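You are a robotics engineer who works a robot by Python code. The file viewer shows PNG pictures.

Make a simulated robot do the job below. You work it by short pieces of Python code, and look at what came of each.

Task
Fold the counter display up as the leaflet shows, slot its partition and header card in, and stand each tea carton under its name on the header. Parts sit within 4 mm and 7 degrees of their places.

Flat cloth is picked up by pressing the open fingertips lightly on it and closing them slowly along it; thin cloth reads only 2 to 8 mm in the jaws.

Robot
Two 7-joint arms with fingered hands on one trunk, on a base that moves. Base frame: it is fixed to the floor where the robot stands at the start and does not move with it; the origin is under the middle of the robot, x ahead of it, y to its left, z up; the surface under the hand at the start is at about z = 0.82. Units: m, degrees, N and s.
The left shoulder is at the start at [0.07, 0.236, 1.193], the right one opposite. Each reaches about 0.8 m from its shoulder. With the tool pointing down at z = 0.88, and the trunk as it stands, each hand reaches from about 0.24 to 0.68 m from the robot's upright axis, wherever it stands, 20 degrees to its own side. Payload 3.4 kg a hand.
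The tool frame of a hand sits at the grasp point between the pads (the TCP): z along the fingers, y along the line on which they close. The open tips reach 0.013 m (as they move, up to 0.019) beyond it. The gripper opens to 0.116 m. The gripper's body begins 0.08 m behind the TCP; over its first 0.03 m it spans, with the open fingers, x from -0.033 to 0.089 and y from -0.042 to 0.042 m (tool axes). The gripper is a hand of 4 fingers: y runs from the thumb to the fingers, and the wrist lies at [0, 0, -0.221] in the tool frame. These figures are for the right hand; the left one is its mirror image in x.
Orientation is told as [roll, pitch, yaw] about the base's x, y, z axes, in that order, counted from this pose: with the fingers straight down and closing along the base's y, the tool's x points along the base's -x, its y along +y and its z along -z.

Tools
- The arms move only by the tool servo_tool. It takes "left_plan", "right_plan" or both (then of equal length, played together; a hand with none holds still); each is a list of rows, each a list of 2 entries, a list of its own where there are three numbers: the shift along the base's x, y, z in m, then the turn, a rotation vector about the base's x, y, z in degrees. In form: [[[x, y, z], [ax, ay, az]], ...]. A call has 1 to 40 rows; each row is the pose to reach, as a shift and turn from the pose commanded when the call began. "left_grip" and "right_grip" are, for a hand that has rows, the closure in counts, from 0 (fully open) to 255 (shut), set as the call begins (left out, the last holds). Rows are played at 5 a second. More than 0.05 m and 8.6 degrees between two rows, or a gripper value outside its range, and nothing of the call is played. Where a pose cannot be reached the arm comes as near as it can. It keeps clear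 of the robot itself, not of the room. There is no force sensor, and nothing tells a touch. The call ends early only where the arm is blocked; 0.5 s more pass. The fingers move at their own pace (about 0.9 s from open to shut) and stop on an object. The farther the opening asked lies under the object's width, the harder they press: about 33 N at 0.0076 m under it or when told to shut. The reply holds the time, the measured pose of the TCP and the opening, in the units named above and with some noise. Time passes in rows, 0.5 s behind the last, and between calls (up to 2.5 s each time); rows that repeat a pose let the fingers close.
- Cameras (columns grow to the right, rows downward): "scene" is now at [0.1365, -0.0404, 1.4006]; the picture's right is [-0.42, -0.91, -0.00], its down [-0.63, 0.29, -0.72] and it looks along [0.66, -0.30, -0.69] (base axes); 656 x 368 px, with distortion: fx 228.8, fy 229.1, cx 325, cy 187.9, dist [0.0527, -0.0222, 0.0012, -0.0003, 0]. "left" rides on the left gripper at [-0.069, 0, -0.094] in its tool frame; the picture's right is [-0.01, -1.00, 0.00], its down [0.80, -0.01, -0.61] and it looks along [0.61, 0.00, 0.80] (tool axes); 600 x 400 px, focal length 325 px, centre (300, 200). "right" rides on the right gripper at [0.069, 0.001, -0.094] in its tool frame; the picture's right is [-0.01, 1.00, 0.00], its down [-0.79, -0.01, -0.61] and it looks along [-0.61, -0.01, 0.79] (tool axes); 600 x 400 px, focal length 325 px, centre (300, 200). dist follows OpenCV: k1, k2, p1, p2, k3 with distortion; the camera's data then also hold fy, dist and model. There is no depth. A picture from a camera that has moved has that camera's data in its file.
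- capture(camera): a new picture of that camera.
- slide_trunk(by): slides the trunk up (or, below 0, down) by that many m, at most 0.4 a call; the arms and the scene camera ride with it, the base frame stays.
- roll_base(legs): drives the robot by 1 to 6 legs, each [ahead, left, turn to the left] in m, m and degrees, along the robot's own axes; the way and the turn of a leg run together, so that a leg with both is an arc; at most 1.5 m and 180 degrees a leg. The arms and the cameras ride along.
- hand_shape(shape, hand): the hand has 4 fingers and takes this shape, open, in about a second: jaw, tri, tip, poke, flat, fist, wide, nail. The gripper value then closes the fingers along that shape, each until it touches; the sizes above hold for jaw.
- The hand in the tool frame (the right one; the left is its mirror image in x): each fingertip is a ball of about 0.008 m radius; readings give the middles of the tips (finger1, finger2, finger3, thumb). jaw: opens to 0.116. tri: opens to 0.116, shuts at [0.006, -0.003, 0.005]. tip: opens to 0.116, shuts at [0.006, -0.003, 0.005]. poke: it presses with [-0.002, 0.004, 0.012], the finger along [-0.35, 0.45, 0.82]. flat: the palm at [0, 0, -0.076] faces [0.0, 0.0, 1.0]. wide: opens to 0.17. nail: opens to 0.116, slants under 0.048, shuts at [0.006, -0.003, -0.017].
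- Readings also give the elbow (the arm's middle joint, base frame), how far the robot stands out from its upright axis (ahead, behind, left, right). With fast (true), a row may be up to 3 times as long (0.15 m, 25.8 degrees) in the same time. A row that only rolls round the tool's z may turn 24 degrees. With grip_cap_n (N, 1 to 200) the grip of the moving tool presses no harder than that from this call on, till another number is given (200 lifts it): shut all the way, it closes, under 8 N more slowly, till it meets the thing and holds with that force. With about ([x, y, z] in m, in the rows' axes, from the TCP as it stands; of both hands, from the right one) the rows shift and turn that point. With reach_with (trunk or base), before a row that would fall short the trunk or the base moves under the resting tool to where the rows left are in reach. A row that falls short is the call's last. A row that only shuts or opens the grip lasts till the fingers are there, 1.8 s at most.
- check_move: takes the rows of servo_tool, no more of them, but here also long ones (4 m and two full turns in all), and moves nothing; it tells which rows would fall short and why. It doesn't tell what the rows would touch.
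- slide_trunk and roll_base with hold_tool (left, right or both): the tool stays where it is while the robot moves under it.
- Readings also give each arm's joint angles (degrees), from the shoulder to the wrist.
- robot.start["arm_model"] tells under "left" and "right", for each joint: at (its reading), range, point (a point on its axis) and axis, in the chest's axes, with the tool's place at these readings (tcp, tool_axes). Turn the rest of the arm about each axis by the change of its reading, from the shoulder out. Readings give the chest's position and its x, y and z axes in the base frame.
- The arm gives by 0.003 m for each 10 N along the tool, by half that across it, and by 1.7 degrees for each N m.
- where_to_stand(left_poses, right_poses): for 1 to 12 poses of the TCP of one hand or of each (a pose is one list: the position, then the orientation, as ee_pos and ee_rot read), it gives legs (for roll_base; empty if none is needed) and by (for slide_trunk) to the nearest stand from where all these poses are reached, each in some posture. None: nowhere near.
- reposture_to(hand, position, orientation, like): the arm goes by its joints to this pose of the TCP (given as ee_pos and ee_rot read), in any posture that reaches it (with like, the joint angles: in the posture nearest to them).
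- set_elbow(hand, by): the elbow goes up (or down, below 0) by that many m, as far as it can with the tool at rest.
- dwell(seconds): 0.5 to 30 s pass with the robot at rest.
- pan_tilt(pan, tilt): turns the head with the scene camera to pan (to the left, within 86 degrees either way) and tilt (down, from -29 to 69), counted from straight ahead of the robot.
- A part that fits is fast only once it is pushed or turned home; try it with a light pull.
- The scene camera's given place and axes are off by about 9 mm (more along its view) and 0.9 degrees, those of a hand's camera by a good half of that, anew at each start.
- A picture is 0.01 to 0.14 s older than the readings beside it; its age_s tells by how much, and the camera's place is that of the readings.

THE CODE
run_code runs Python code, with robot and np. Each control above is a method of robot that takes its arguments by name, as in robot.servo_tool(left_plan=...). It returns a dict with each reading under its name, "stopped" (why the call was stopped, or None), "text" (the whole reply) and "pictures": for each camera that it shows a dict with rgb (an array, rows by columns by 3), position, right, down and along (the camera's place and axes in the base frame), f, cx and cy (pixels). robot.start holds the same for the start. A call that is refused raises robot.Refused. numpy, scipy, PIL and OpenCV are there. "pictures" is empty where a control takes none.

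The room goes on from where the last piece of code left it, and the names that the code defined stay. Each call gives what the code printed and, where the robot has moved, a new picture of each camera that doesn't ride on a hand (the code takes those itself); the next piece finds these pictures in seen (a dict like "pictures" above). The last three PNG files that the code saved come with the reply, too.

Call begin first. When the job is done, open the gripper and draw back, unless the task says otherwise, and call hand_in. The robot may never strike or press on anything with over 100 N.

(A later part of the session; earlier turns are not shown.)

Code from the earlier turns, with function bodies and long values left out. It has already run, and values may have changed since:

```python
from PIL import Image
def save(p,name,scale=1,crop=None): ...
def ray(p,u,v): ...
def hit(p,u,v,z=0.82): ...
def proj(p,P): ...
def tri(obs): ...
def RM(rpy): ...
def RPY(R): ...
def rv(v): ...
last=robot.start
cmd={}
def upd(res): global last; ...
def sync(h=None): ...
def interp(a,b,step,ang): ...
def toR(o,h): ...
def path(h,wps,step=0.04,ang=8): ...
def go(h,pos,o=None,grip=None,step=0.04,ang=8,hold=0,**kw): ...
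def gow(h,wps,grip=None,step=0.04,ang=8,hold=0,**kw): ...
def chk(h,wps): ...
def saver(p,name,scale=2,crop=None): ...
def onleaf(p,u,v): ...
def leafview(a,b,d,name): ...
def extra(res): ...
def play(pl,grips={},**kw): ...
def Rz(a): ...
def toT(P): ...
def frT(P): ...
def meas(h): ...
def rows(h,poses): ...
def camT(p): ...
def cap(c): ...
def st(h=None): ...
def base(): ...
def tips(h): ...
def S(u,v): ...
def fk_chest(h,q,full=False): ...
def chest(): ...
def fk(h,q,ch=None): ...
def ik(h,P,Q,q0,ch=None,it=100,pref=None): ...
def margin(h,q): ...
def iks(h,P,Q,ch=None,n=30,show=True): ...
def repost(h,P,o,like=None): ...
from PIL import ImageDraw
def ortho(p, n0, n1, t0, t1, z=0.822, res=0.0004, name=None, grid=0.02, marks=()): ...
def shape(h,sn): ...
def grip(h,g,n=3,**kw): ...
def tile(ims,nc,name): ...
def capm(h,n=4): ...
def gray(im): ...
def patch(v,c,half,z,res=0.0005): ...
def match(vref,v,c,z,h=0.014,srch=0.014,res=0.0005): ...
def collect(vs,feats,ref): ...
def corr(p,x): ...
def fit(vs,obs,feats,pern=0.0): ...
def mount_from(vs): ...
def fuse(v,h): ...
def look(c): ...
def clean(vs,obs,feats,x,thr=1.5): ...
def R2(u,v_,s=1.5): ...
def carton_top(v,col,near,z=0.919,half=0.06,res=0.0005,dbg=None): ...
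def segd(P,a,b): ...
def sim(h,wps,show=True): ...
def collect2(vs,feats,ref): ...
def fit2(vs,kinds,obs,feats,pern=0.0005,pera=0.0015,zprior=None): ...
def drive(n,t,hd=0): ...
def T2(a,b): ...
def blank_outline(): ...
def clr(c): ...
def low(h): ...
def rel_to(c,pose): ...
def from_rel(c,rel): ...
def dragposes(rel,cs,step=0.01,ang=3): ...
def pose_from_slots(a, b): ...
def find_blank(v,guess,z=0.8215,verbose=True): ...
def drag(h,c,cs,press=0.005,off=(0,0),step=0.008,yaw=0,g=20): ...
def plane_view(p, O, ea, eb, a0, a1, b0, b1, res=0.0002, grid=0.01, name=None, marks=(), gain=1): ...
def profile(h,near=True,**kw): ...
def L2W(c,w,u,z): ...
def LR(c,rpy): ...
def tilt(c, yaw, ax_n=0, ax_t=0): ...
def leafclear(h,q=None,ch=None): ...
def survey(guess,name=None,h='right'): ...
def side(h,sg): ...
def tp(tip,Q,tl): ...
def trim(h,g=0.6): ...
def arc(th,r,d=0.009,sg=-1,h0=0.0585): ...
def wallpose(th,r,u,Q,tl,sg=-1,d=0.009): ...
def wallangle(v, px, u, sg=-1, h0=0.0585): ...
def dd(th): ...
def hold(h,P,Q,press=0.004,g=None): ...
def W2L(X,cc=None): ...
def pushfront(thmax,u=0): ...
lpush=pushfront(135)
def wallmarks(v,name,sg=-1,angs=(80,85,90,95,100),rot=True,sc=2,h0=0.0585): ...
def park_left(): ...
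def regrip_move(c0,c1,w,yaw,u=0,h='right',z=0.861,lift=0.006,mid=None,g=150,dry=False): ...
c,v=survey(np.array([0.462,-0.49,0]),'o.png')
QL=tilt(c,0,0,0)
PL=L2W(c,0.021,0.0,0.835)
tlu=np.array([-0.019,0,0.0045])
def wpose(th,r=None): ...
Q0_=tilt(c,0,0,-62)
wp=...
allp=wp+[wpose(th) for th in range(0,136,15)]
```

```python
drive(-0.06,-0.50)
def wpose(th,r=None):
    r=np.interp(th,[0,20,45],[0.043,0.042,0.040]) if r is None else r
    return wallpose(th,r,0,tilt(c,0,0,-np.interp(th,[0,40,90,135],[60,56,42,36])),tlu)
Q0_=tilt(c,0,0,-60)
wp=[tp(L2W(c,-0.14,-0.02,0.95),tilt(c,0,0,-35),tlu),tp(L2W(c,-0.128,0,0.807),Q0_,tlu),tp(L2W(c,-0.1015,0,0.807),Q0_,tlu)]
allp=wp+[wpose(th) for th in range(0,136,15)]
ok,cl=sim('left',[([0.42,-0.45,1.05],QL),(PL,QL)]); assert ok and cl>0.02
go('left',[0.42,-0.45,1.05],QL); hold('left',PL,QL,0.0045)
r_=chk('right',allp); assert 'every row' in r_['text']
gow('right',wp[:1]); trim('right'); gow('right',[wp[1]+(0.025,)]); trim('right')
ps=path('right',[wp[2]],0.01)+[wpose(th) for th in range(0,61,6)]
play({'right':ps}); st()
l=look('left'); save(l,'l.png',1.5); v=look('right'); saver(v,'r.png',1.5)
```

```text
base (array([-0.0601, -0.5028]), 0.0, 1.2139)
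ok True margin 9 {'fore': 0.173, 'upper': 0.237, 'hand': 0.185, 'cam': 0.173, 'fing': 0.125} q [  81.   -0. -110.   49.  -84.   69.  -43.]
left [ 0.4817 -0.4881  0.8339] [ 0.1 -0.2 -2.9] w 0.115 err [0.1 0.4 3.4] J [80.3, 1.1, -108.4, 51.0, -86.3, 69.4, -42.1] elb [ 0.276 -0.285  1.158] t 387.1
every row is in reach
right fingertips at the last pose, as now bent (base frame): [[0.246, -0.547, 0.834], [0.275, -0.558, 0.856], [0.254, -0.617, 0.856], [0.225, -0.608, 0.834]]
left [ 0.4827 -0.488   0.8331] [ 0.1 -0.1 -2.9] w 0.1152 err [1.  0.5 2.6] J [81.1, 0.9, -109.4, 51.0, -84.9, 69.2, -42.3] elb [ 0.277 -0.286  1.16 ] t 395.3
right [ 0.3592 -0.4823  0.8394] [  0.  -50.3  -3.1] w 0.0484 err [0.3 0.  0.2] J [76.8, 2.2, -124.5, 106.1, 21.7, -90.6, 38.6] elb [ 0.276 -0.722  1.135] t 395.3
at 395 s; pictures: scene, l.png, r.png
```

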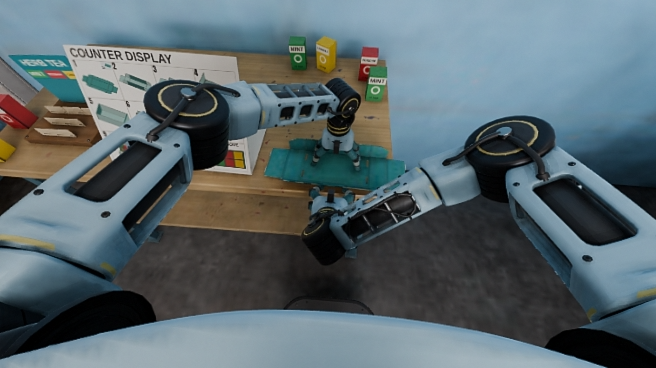

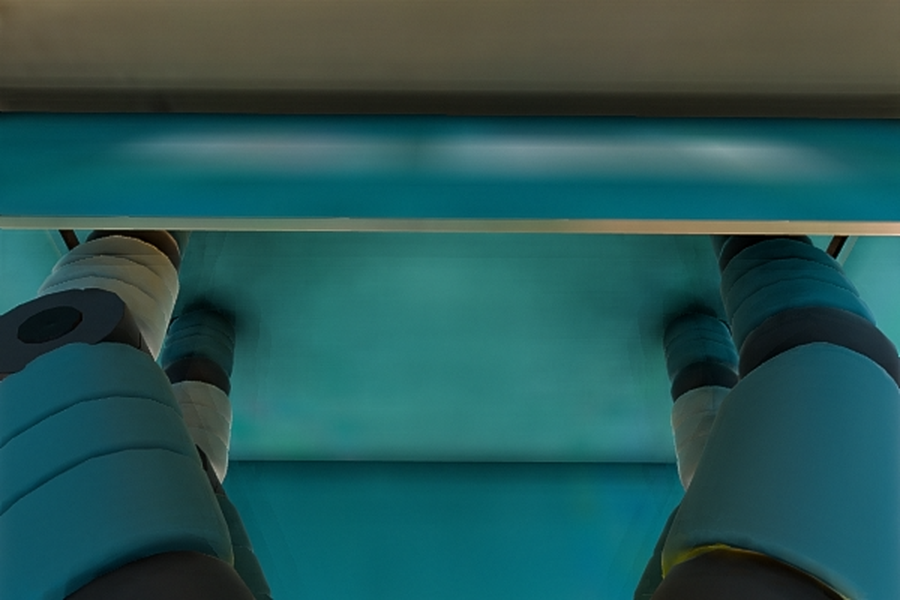

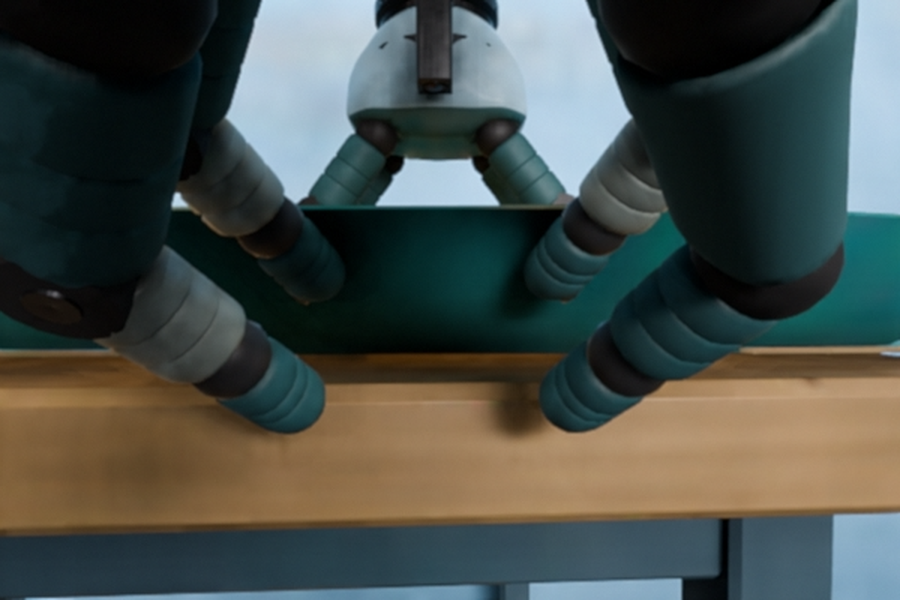

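```python
play({'right':[wpose(th) for th in list(range(65,132,5))+[132]*3]}); st()
lpush=look('left'); save(lpush,'l.png',1.5)
Qb=cmd['right'][1]
play({'right':[wpose(th) for th in (122,112,102,92,82)]+[tp(L2W(c,-0.10,0,0.865),tilt(c,0,0,-42),tlu)]})
gow('right',[tp(L2W(c,-0.12,-0.04,0.93),tilt(c,0,0,-30),tlu),(L2W(c,-0.06,-0.17,0.99),tilt(c,45,0,0))])
p0,Q0=cmd['left']; go('left',p0+[0,0,0.09],step=0.02)
gow('left',[([0.42,-0.40,1.10],None),([0.30,-0.24,1.16],[0,0,0])])
go('right',L2W(c,0,-0.14,0.97),tilt(c,90,0,0),grip=0)
v=look('right'); c=find_blank(v,c); wallmarks(v,'r.png',sg=0)
```

```text
left [ 0.4821 -0.487   0.8336] [ 0.  -0.4 -2.9] w 0.1156 err [0.4 1.5 3.1] J [80.8, 1.0, -109.5, 51.0, -85.1, 68.6, -42.2] elb [ 0.277 -0.286  1.16 ] t 399.0
right [ 0.4042 -0.4837  0.8503] [ -0.2 -36.8  -2.6] w 0.0478 err [-0.2  0.9  1.4] J [81.6, 8.8, -116.3, 100.9, 37.9, -76.1, 23.0] elb [ 0.278 -0.751  1.161] t 399.0
blank [ 0.4632 -0.4875] -3.31 slots 4 scale 0.9952
at 410 s; pictures: scene, l.png, r.png
```

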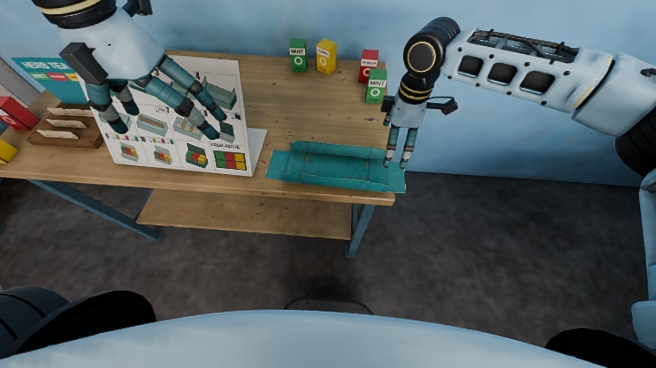

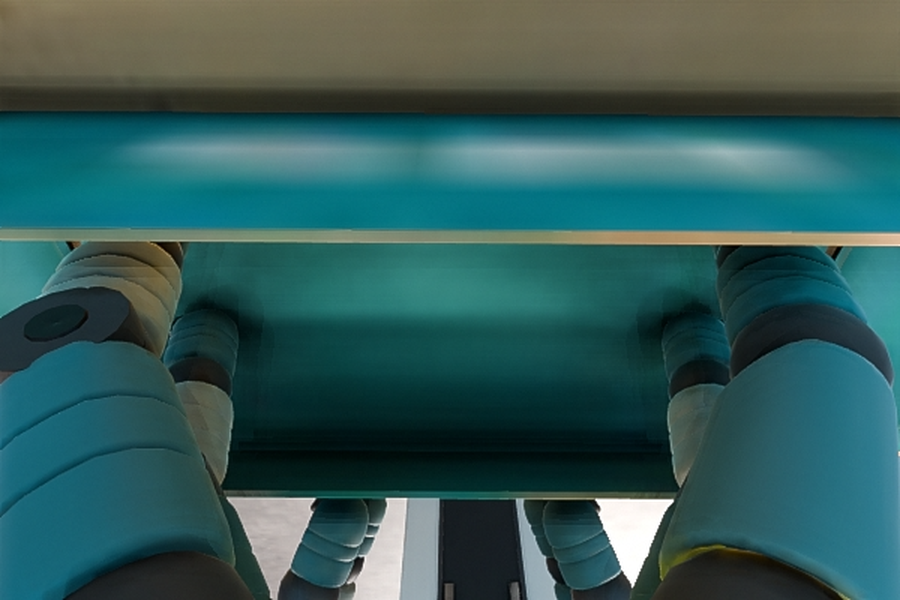

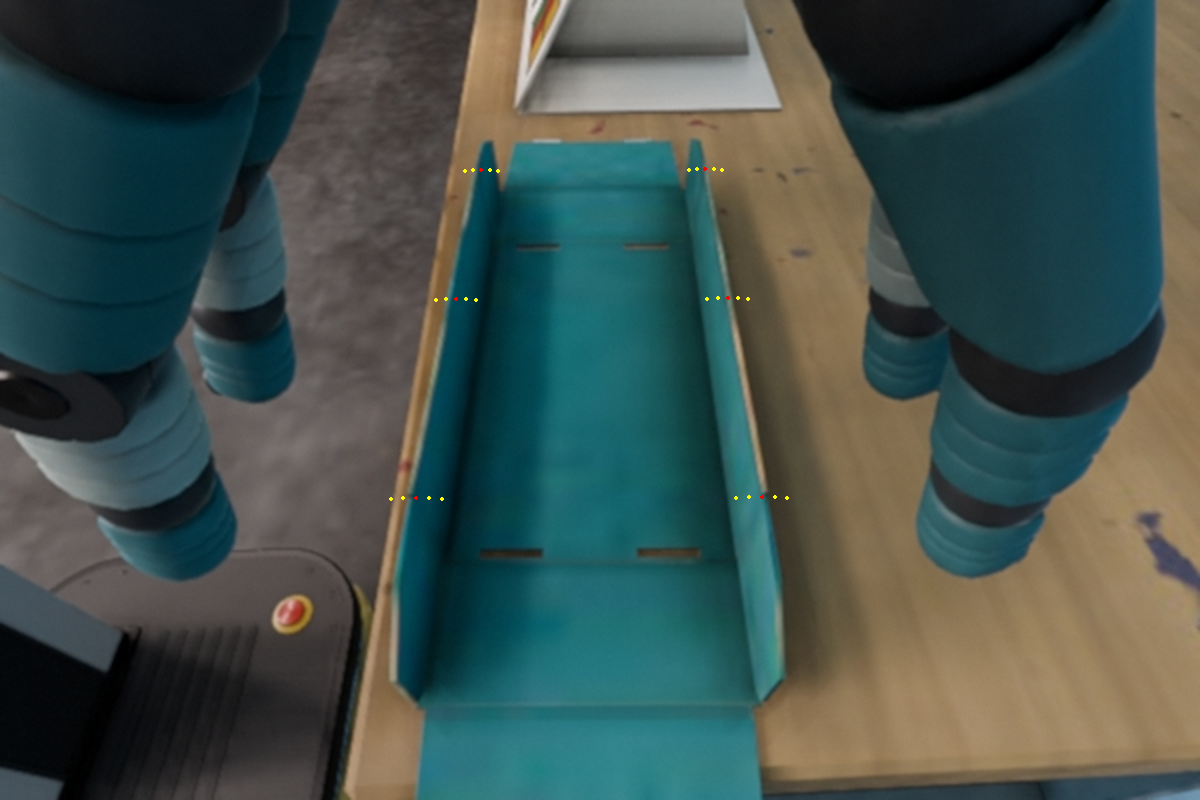

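```python
va=v
upd(robot.dwell(seconds=30)); v=look('right')
a=Image.fromarray(va['rgb']).crop((190,40,420,240)).rotate(180).resize((805,700),Image.LANCZOS);b=Image.fromarray(v['rgb']).crop((190,40,420,240)).rotate(180).resize((805,700),Image.LANCZOS)
tile([a,b],2,'t1.png')
for vv in (va,v):
    g=vv['rgb'][150].astype(int); print(np.argmax(g[205:235,0]-g[205:235,1]*0.3)+205, g[213:222,0], g[392:402,0])
```

```text
205 [59 55 48 41 38 47 52 53 52] [  3  23  56  89 110 121 130 144 158 161]
205 [54 52 48 40 38 41 44 46 47] [  1   3  15  45  79 101 110 116 133 157]
at 440 s; pictures: scene, t1.png
```

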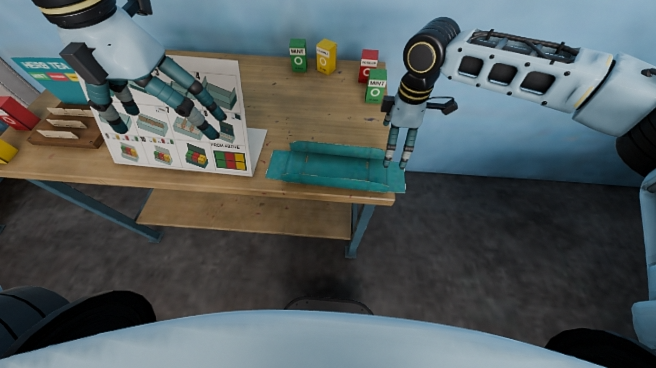

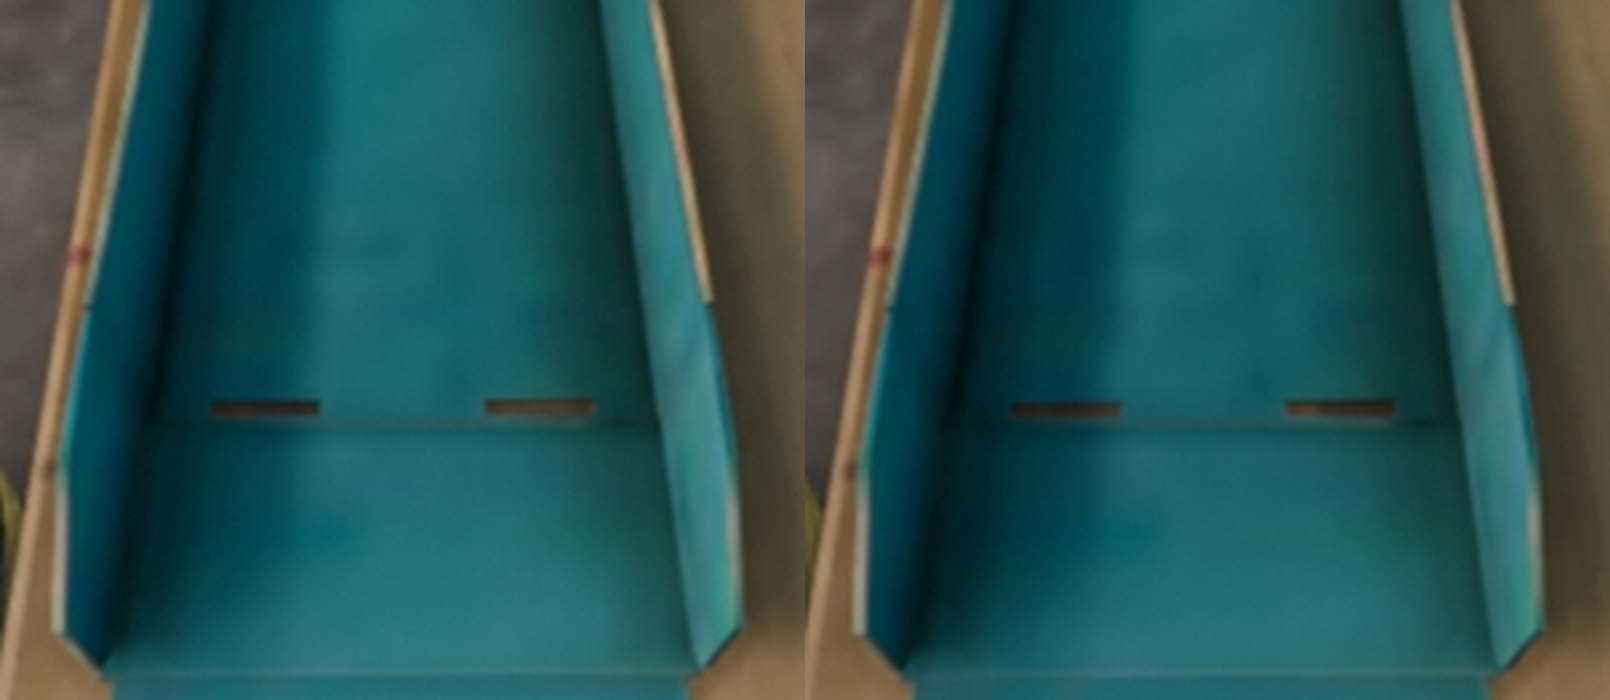

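```python
go('right',[0.40,-0.66,1.02],[0,0,0],grip=150)
QL=tilt(c,0,0,0); PL=L2W(c,0.023,0.0,0.835)
go('left',[0.42,-0.45,1.07],QL); hold('left',PL,QL,0.005)
gow('right',[tp(L2W(c,-0.12,-0.02,0.95),tilt(c,0,0,-35),tlu)]); trim('right'); gow('right',[tp(L2W(c,-0.095,0,0.862),tilt(c,0,0,-42),tlu)+(0.025,)]); trim('right')
play({'right':path('right',[wpose(80)],0.01)+[wpose(th) for th in list(range(85,140,6))+[140]*4]}); st()
lpush=look('left'); save(lpush,'l.png',1.5)
play({'right':[wpose(th) for th in (130,120,110,100,90,82)]+[tp(L2W(c,-0.10,0,0.865),tilt(c,0,0,-42),tlu)]})
gow('right',[tp(L2W(c,-0.12,-0.04,0.93),tilt(c,0,0,-30),tlu),(L2W(c,-0.06,-0.17,0.99),tilt(c,45,0,0))])
p0,Q0=cmd['left']; go('left',p0+[0,0,0.09],step=0.02)
gow('left',[([0.42,-0.40,1.10],None),([0.30,-0.24,1.16],[0,0,0])])
go('right',L2W(c,0,-0.14,0.97),tilt(c,90,0,0),grip=0)
v=look('right'); c=find_blank(v,c); wallmarks(v,'r.png',sg=0)
```

```text
left [ 0.4882 -0.4889  0.8322] [-0.1 -0.3 -3.5] w 0.1156 err [ 2.  -0.1  2.2] J [79.5, -0.7, -108.9, 46.9, -84.9, 68.9, -45.0] elb [ 0.274 -0.293  1.161] t 450.8
left [ 0.4883 -0.4886  0.8324] [ 0.1 -0.2 -3.4] w 0.116 err [2.1 0.2 2.4] J [79.6, -1.4, -110.2, 46.1, -83.9, 68.3, -45.3] elb [ 0.274 -0.301  1.164] t 458.4
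right [ 0.4088 -0.4852  0.8464] [  0.  -35.9  -3.1] w 0.0478 err [-2.8 -0.7  0.5] J [85.7, 5.3, -121.7, 98.2, 42.1, -70.8, 26.5] elb [ 0.28  -0.736  1.185] t 458.4
blank [ 0.4619 -0.4866] -3.14 slots 4 scale 0.9937
at 471 s; pictures: scene, l.png, r.png
```

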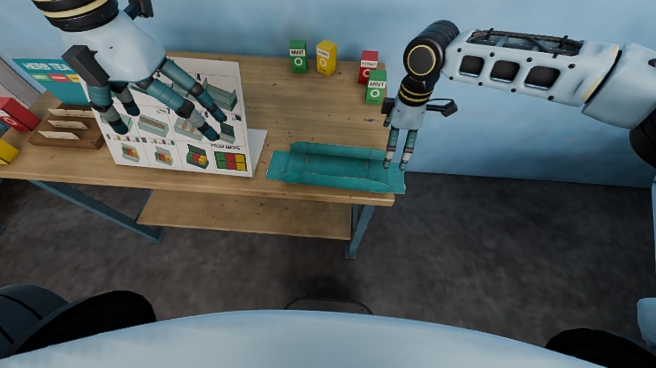

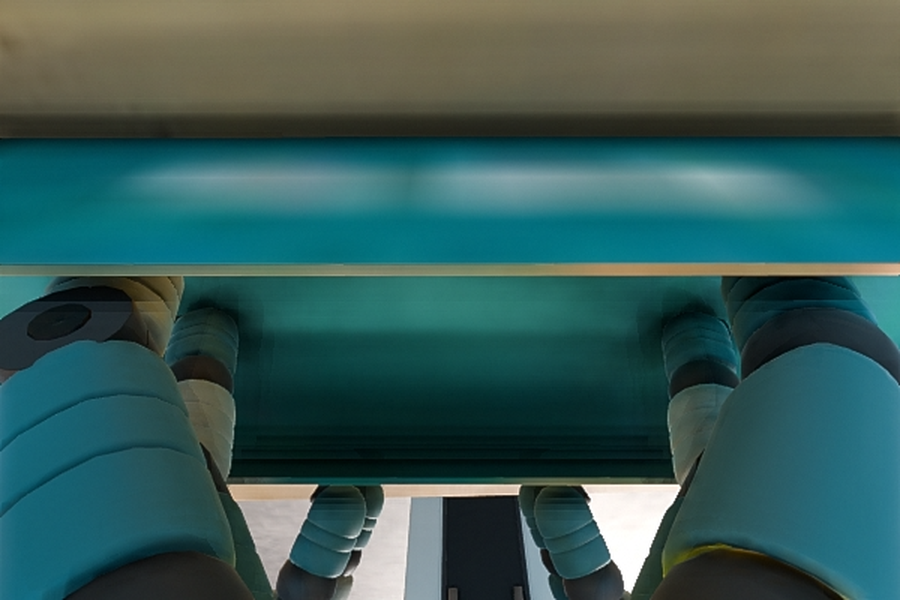

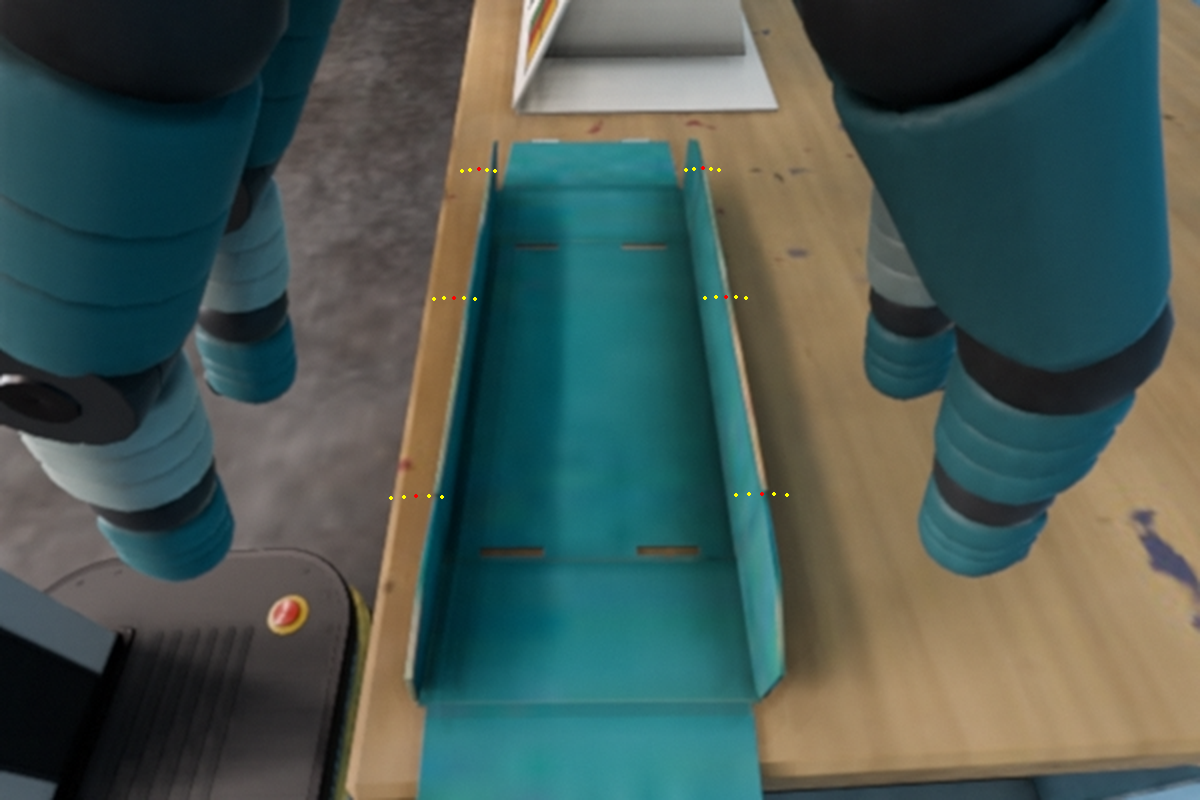

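```python
tll=np.array([0.019,0,0.0045])
def easeback(thmax):
    gow('right',[(L2W(c,0.0,-0.06,0.97),tilt(c,20,0,0)),tp(L2W(c,-0.034,0,0.90),tilt(c,0,0,-8),tll)],grip=40); trim('right')
    gow('right',[tp(L2W(c,-0.038,0,0.845),tilt(c,0,0,-8),tll)+(0.02,)]); trim('right',0.4)
    gow('right',[tp(L2W(c,-0.042,0,0.835),tilt(c,0,0,-8),tll)+(0.006,),tp(L2W(c,-0.042,0,0.8265),tilt(c,0,0,-8),tll)+(0.005,)])
    play({'right':[tp(L2W(c,-0.042,0,0.8265),tilt(c,0,0,-a),tll) for a in list(np.arange(12,thmax,4))+[thmax]*3]}); st('right')
    v=look('right')
    play({'right':[tp(L2W(c,-0.042,0,0.8265),tilt(c,0,0,-a),tll) for a in np.arange(thmax-6,7,-6)]})
    gow('right',[tp(L2W(c,-0.036,0,0.84),tilt(c,0,0,-8),tll)+(0.008,),tp(L2W(c,-0.03,0,0.92),tilt(c,0,0,-8),tll)])
    go('right',L2W(c,0,-0.14,0.97),tilt(c,90,0,0),grip=0)
    return v
v=easeback(36); saver(v,'r0.png',1.5)
v=look('right'); c=find_blank(v,c); wallmarks(v,'r.png',sg=0)
```

```text
right [ 0.4319 -0.4846  0.8448] [  0.3 -35.9  -3.3] w 0.0928 err [-0.8  0.4  3.5] J [91.4, 1.5, -127.7, 93.8, 47.9, -63.1, 28.2] elb [ 0.284 -0.721  1.211] t 479.1
blank [ 0.4612 -0.4868] -3.03 slots 4 scale 0.9944
at 485 s; pictures: scene, r0.png, r.png
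```

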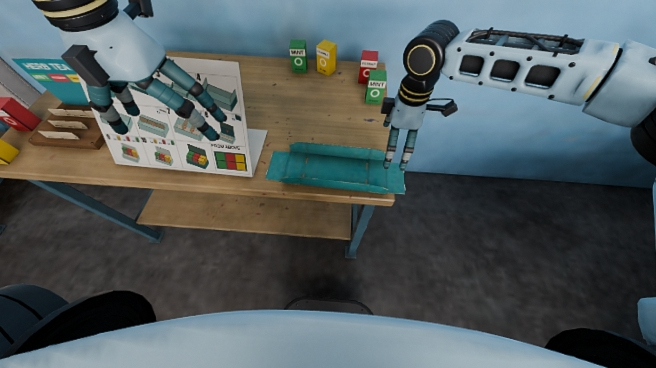

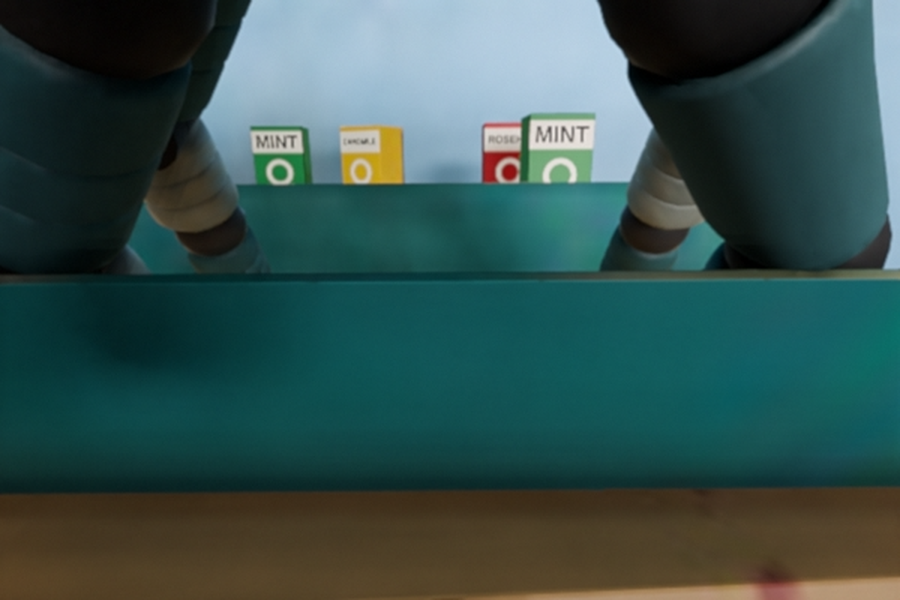

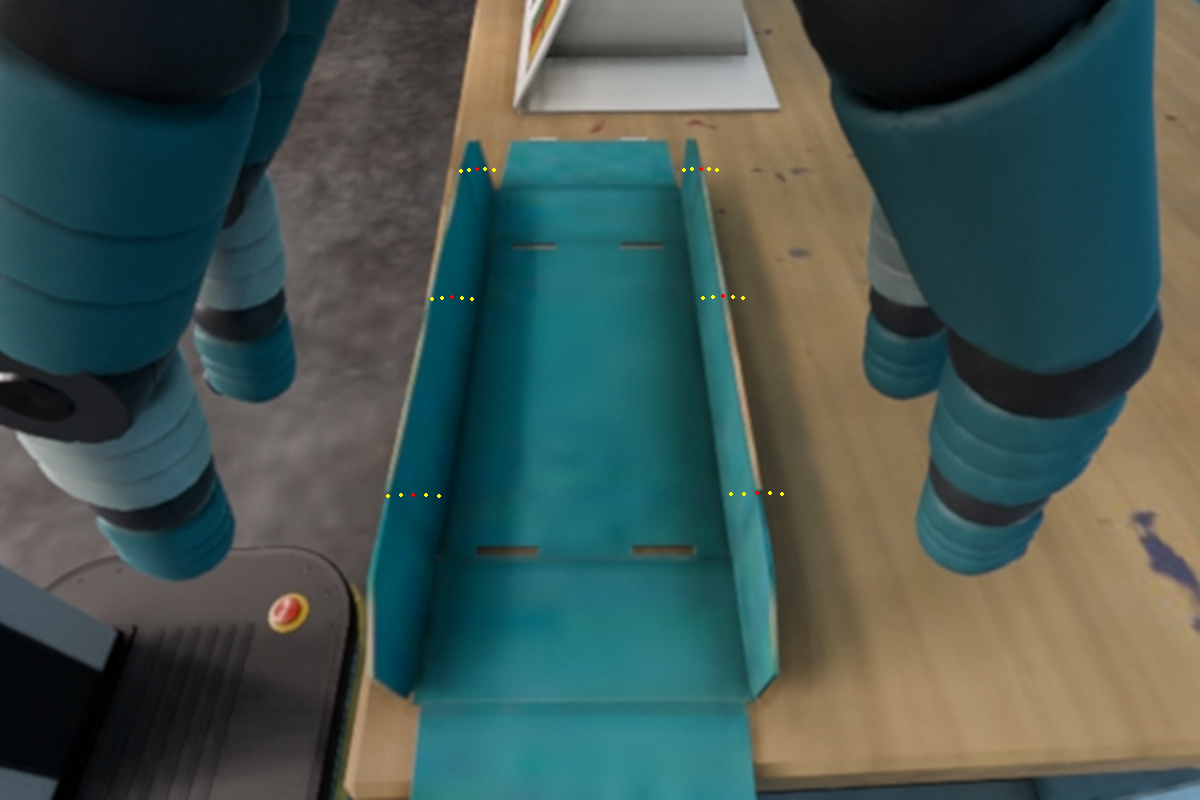

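```python
def repush(thmax):
    go('right',[0.40,-0.66,1.02],[0,0,0],grip=150)
    QL=tilt(c,0,0,0); PL=L2W(c,0.021,0.0,0.835)
    go('left',[0.42,-0.45,1.07],QL); hold('left',PL,QL,0.005)
    gow('right',[tp(L2W(c,-0.12,-0.02,0.95),tilt(c,0,0,-35),tlu)]); trim('right'); gow('right',[tp(L2W(c,-0.095,0,0.862),tilt(c,0,0,-42),tlu)+(0.025,)]); trim('right')
    play({'right':path('right',[wpose(78)],0.01)+[wpose(th) for th in list(range(83,thmax,6))+[thmax]*3]}); st()
    lp=look('left')
    play({'right':[wpose(th) for th in (125,115,105,95,82)]+[tp(L2W(c,-0.10,0,0.865),tilt(c,0,0,-42),tlu)]})
    gow('right',[tp(L2W(c,-0.12,-0.04,0.93),tilt(c,0,0,-30),tlu),(L2W(c,-0.06,-0.17,0.99),tilt(c,45,0,0))])
    p0,Q0=cmd['left']; go('left',p0+[0,0,0.09],step=0.02)
    gow('left',[([0.42,-0.40,1.10],None),([0.30,-0.24,1.16],[0,0,0])])
    go('right',L2W(c,0,-0.14,0.97),tilt(c,90,0,0),grip=0)
    return lp
lp=repush(132); save(lp,'l.png',1.5)
v=look('right'); c=find_blank(v,c); wallmarks(v,'r.png',sg=0)
```

```text
left [ 0.4816 -0.4867  0.8322] [ 0.  -0.1 -3. ] w 0.116 err [-0.6  1.2  2.2] J [80.4, 0.3, -111.4, 49.7, -83.6, 67.2, -43.1] elb [ 0.277 -0.287  1.168] t 495.1
left [ 0.4817 -0.4862  0.832 ] [ 0.1 -0.1 -3. ] w 0.1154 err [-0.5  1.7  2. ] J [80.7, 0.3, -111.3, 50.0, -83.6, 67.5, -42.9] elb [ 0.277 -0.291  1.165] t 502.2
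right [ 0.4023 -0.4829  0.8496] [ -0.2 -36.8  -2.8] w 0.0477 err [-2.6  0.9  0.7] J [92.2, 0.7, -127.8, 99.7, 46.1, -67.6, 33.1] elb [ 0.285 -0.716  1.216] t 502.2
blank [ 0.4597 -0.4879] -2.96 slots 4 scale 0.9947
at 515 s; pictures: scene, l.png, r.png
```

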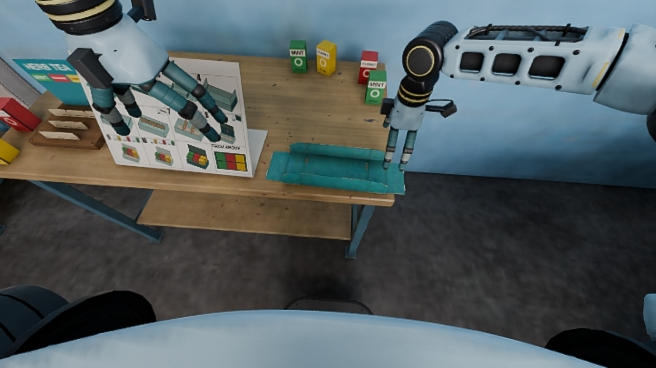

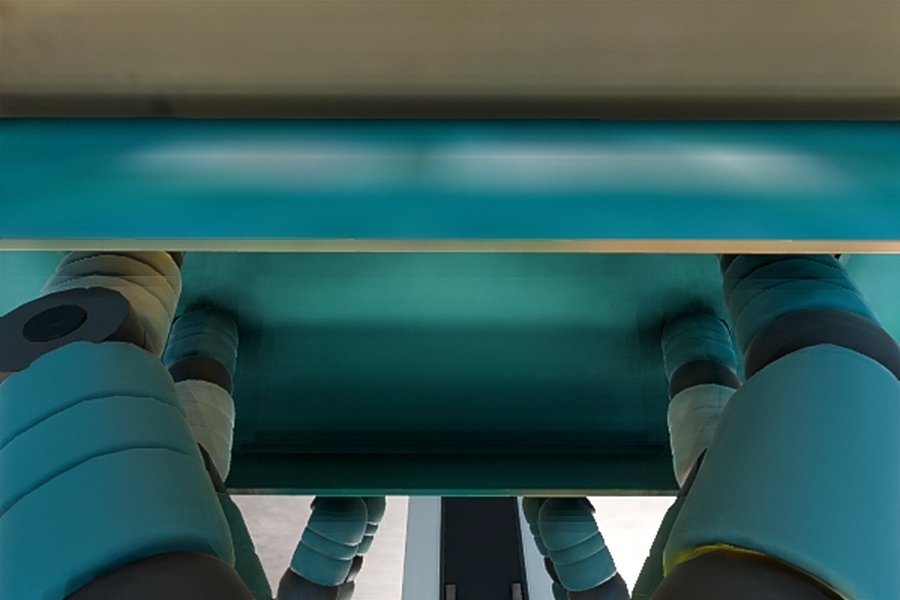

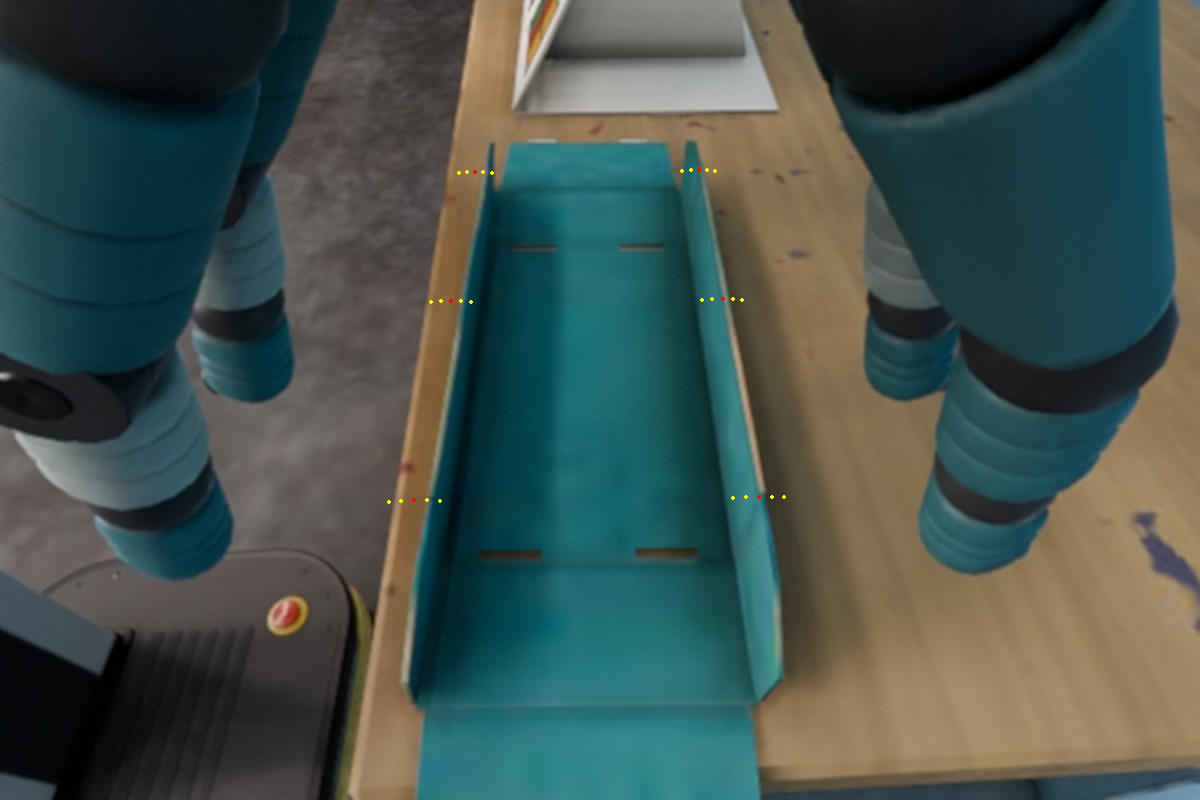

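```python
v=easeback(19)
v=look('right'); c=find_blank(v,c); wallmarks(v,'r.png',sg=0)
```

```text
right [ 0.4336 -0.4845  0.8404] [  0.  -18.5  -3. ] w 0.0972 err [-0.6  2.1  3.5] J [96.1, 0.6, -128.7, 84.6, 78.1, -51.9, 5.6] elb [ 0.282 -0.718  1.231] t 521.4
blank [ 0.4602 -0.4884] -3.1 slots 4 scale 0.9923
at 527 s; pictures: scene, r.png
```

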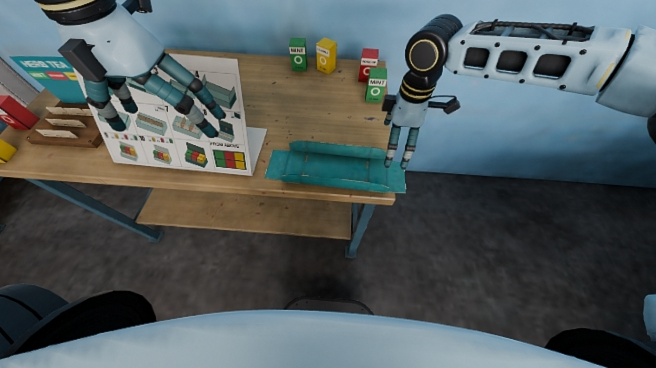

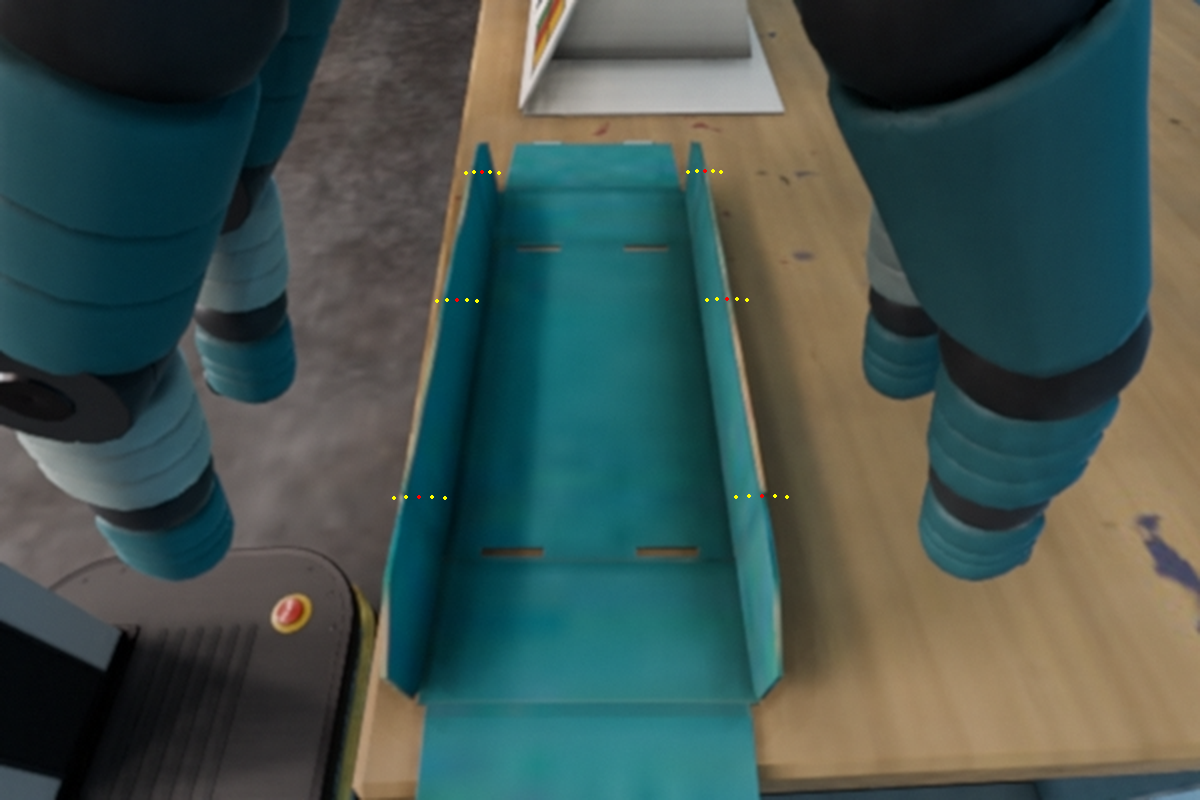

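```python
go('right',[0.40,-0.70,1.0],[0,0,90]); shape('right','wide')
drive(0.0,-0.54)
def gw(tipy): return 255*(1-(2*tipy-0.016)/0.17)
def lhold(u=0.035,g=120,press=0.004):
    QL=tilt(c,0,0,0); PL=L2W(c,0.0,u,0.835)
    ok,cl=sim('left',[([0.42,-0.42,1.07],QL),(PL+[0,0,0.1],QL),(PL,QL)]); assert ok and cl>0.02
    gow('left',[([0.42,-0.42,1.07],QL),(PL+[0,0,0.1],QL)],grip=g); hold('left',PL,QL,press)
def lpark():
    p0,Q0=cmd['left']; go('left',p0+[0,0,0.10],step=0.025)
    gow('left',[([0.42,-0.40,1.10],None),([0.34,-0.26,1.16],[0,0,0])])
lhold()
QE=tilt(c,90,33,0); tle=np.array([-0.019,0,0.0045])
def earpose(u,z=0.854): return tp(L2W(c,0,u,z),QE,tle)
grip('right',gw(0.078),grip_cap_n=8); print(last['right_fingertips'])
wp=[earpose(-0.17,0.95),earpose(-0.134,0.90),earpose(-0.134)]
sim('right',wp); r_=chk('right',wp+[earpose(-0.08)]); assert 'every row' in r_['text']
gow('right',wp[:2]); trim('right'); gow('right',[wp[2]+(0.02,)]); trim('right'); st('right')
print([np.round(W2L(t),4) for t in tips('right')])
v=look('right'); saver(v,'r.png',1.5)
```

```text
base (array([-0.0025, -0.5359]), -0.10000000000000142, 1.2212)
ok True margin 14 {'fore': 0.136, 'upper': 0.2, 'hand': 0.161, 'cam': 0.166, 'fing': 0.104} q [  87.   23. -116.   88.  -92.   63.  -26.]
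left [ 0.4621 -0.4542  0.8354] [-0.1 -0.3 -3.1] w 0.0612 err [ 0.  -0.8  4.4] J [86.6, 24.0, -114.6, 89.7, -93.7, 63.8, -25.8] elb [ 0.327 -0.211  1.194] t 537.6
[[0.0188, 0.078, -0.0035], [-0.0189, 0.0794, -0.0028], [-0.0183, -0.0777, -0.0033], [0.0184, -0.0775, -0.003]]
ok True margin 29 {'fore': 0.474, 'upper': 0.672, 'hand': 0.386, 'cam': 0.49, 'fing': 0.367} q [  81.   48. -112.   98.  108.  -38. -143.]
every row is in reach
right fingertips at the last pose, as now bent (base frame): [[0.184, -0.682, 0.841], [0.194, -0.652, 0.861], [0.341, -0.706, 0.861], [0.33, -0.735, 0.841]]
right [ 0.4516 -0.6376  0.8477] [ -0.1 -33.   86.8] w 0.1413 err [-0.1  1.2  0.1] J [79.2, 48.4, -110.4, 98.5, 105.7, -37.9, -141.0] elb [ 0.265 -0.963  1.176] t 543.6
[array([-0.0786, -0.167 ,  0.8403]), array([-0.078 , -0.1351,  0.86  ]), array([ 0.0772, -0.1362,  0.8605]), array([ 0.0769, -0.1668,  0.8403])]
at 544 s; pictures: scene, r.png
```

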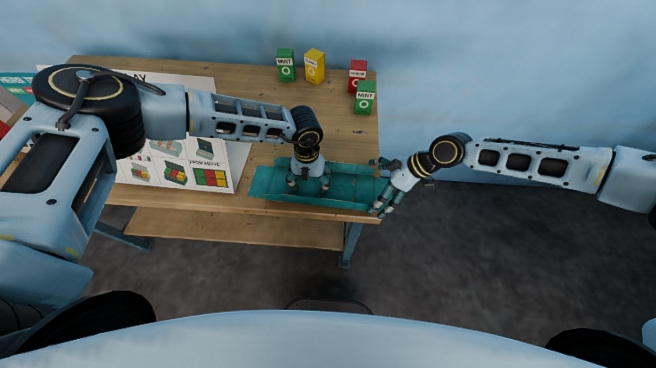

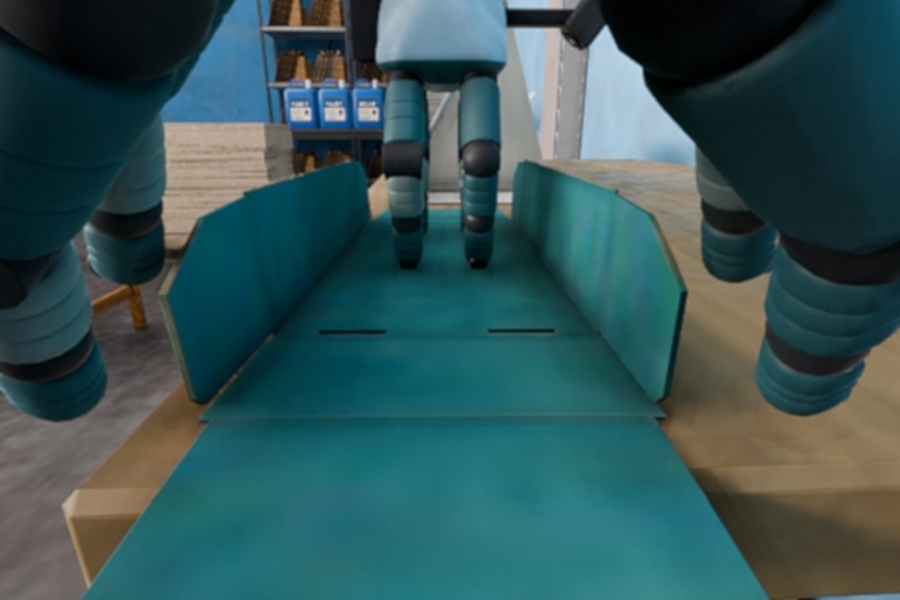

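```python
for y,u in ((0.062,-0.135),(0.050,-0.134),(0.040,-0.131),(0.031,-0.125)):
    play({'right':path('right',[earpose(u)])*2},{'right':gw(y)})
st(); print([np.round(W2L(t),4) for t in tips('right')])
v=look('right'); saver(v,'r.png',1.5)
s=look('scene'); save(s,'a.png',5,(240,130,440,250))
```

```text
left [ 0.462  -0.4554  0.8377] [-1.1 -0.2 -3. ] w 0.0608 err [-0.  -2.   6.7] J [86.6, 24.6, -114.6, 89.8, -92.9, 62.8, -26.6] elb [ 0.326 -0.211  1.194] t 549.0
right [ 0.4552 -0.6334  0.8484] [ -0.2 -33.1  86.9] w 0.0481 err [ 2.8 -1.9  1. ] J [81.6, 47.1, -112.8, 98.5, 107.1, -36.8, -140.5] elb [ 0.268 -0.955  1.178] t 549.0
[array([-0.0183, -0.1602,  0.8358]), array([-0.0399, -0.1263,  0.8549]), array([ 0.0419, -0.1268,  0.8553]), array([ 0.0302, -0.158 ,  0.835 ])]
at 549 s; pictures: scene, r.png, a.png
```

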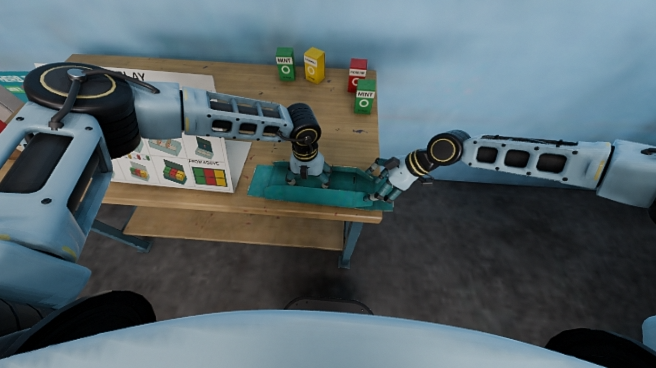

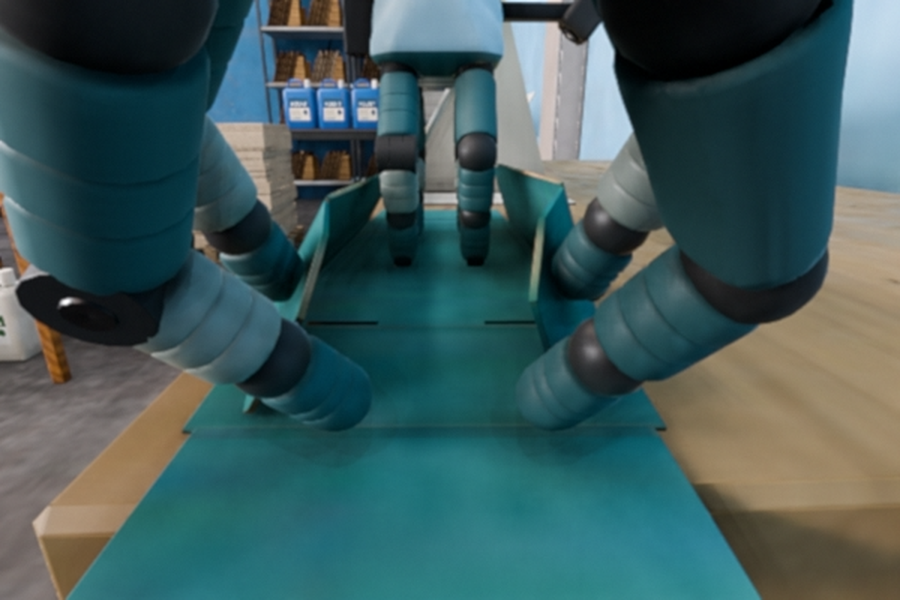

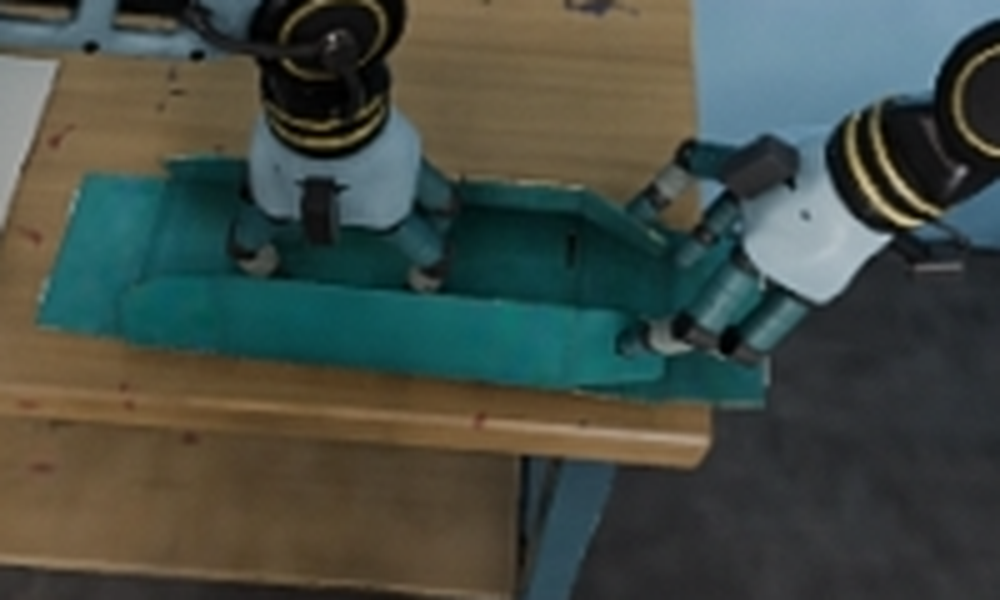

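```python
play({'right':path('right',[earpose(-0.134)])*3},{'right':gw(0.078)})
upd(robot.dwell(seconds=1)); st()
v=look('right'); saver(v,'r.png',1.5)
s=look('scene'); save(s,'a.png',5,(240,130,440,250))
```

```text
left [ 0.4624 -0.4545  0.8341] [ 0.2 -0.4 -3. ] w 0.0613 err [ 0.3 -1.1  3.1] J [86.7, 23.8, -115.1, 89.6, -93.6, 63.4, -25.5] elb [ 0.329 -0.216  1.193] t 551.3
right [ 0.4539 -0.6413  0.849 ] [ -0.2 -33.   86.7] w 0.1415 err [ 2.  -0.8  1.6] J [81.3, 48.4, -112.3, 98.7, 107.5, -37.4, -141.8] elb [ 0.264 -0.962  1.181] t 551.3
at 551 s; pictures: scene, r.png, a.png
```

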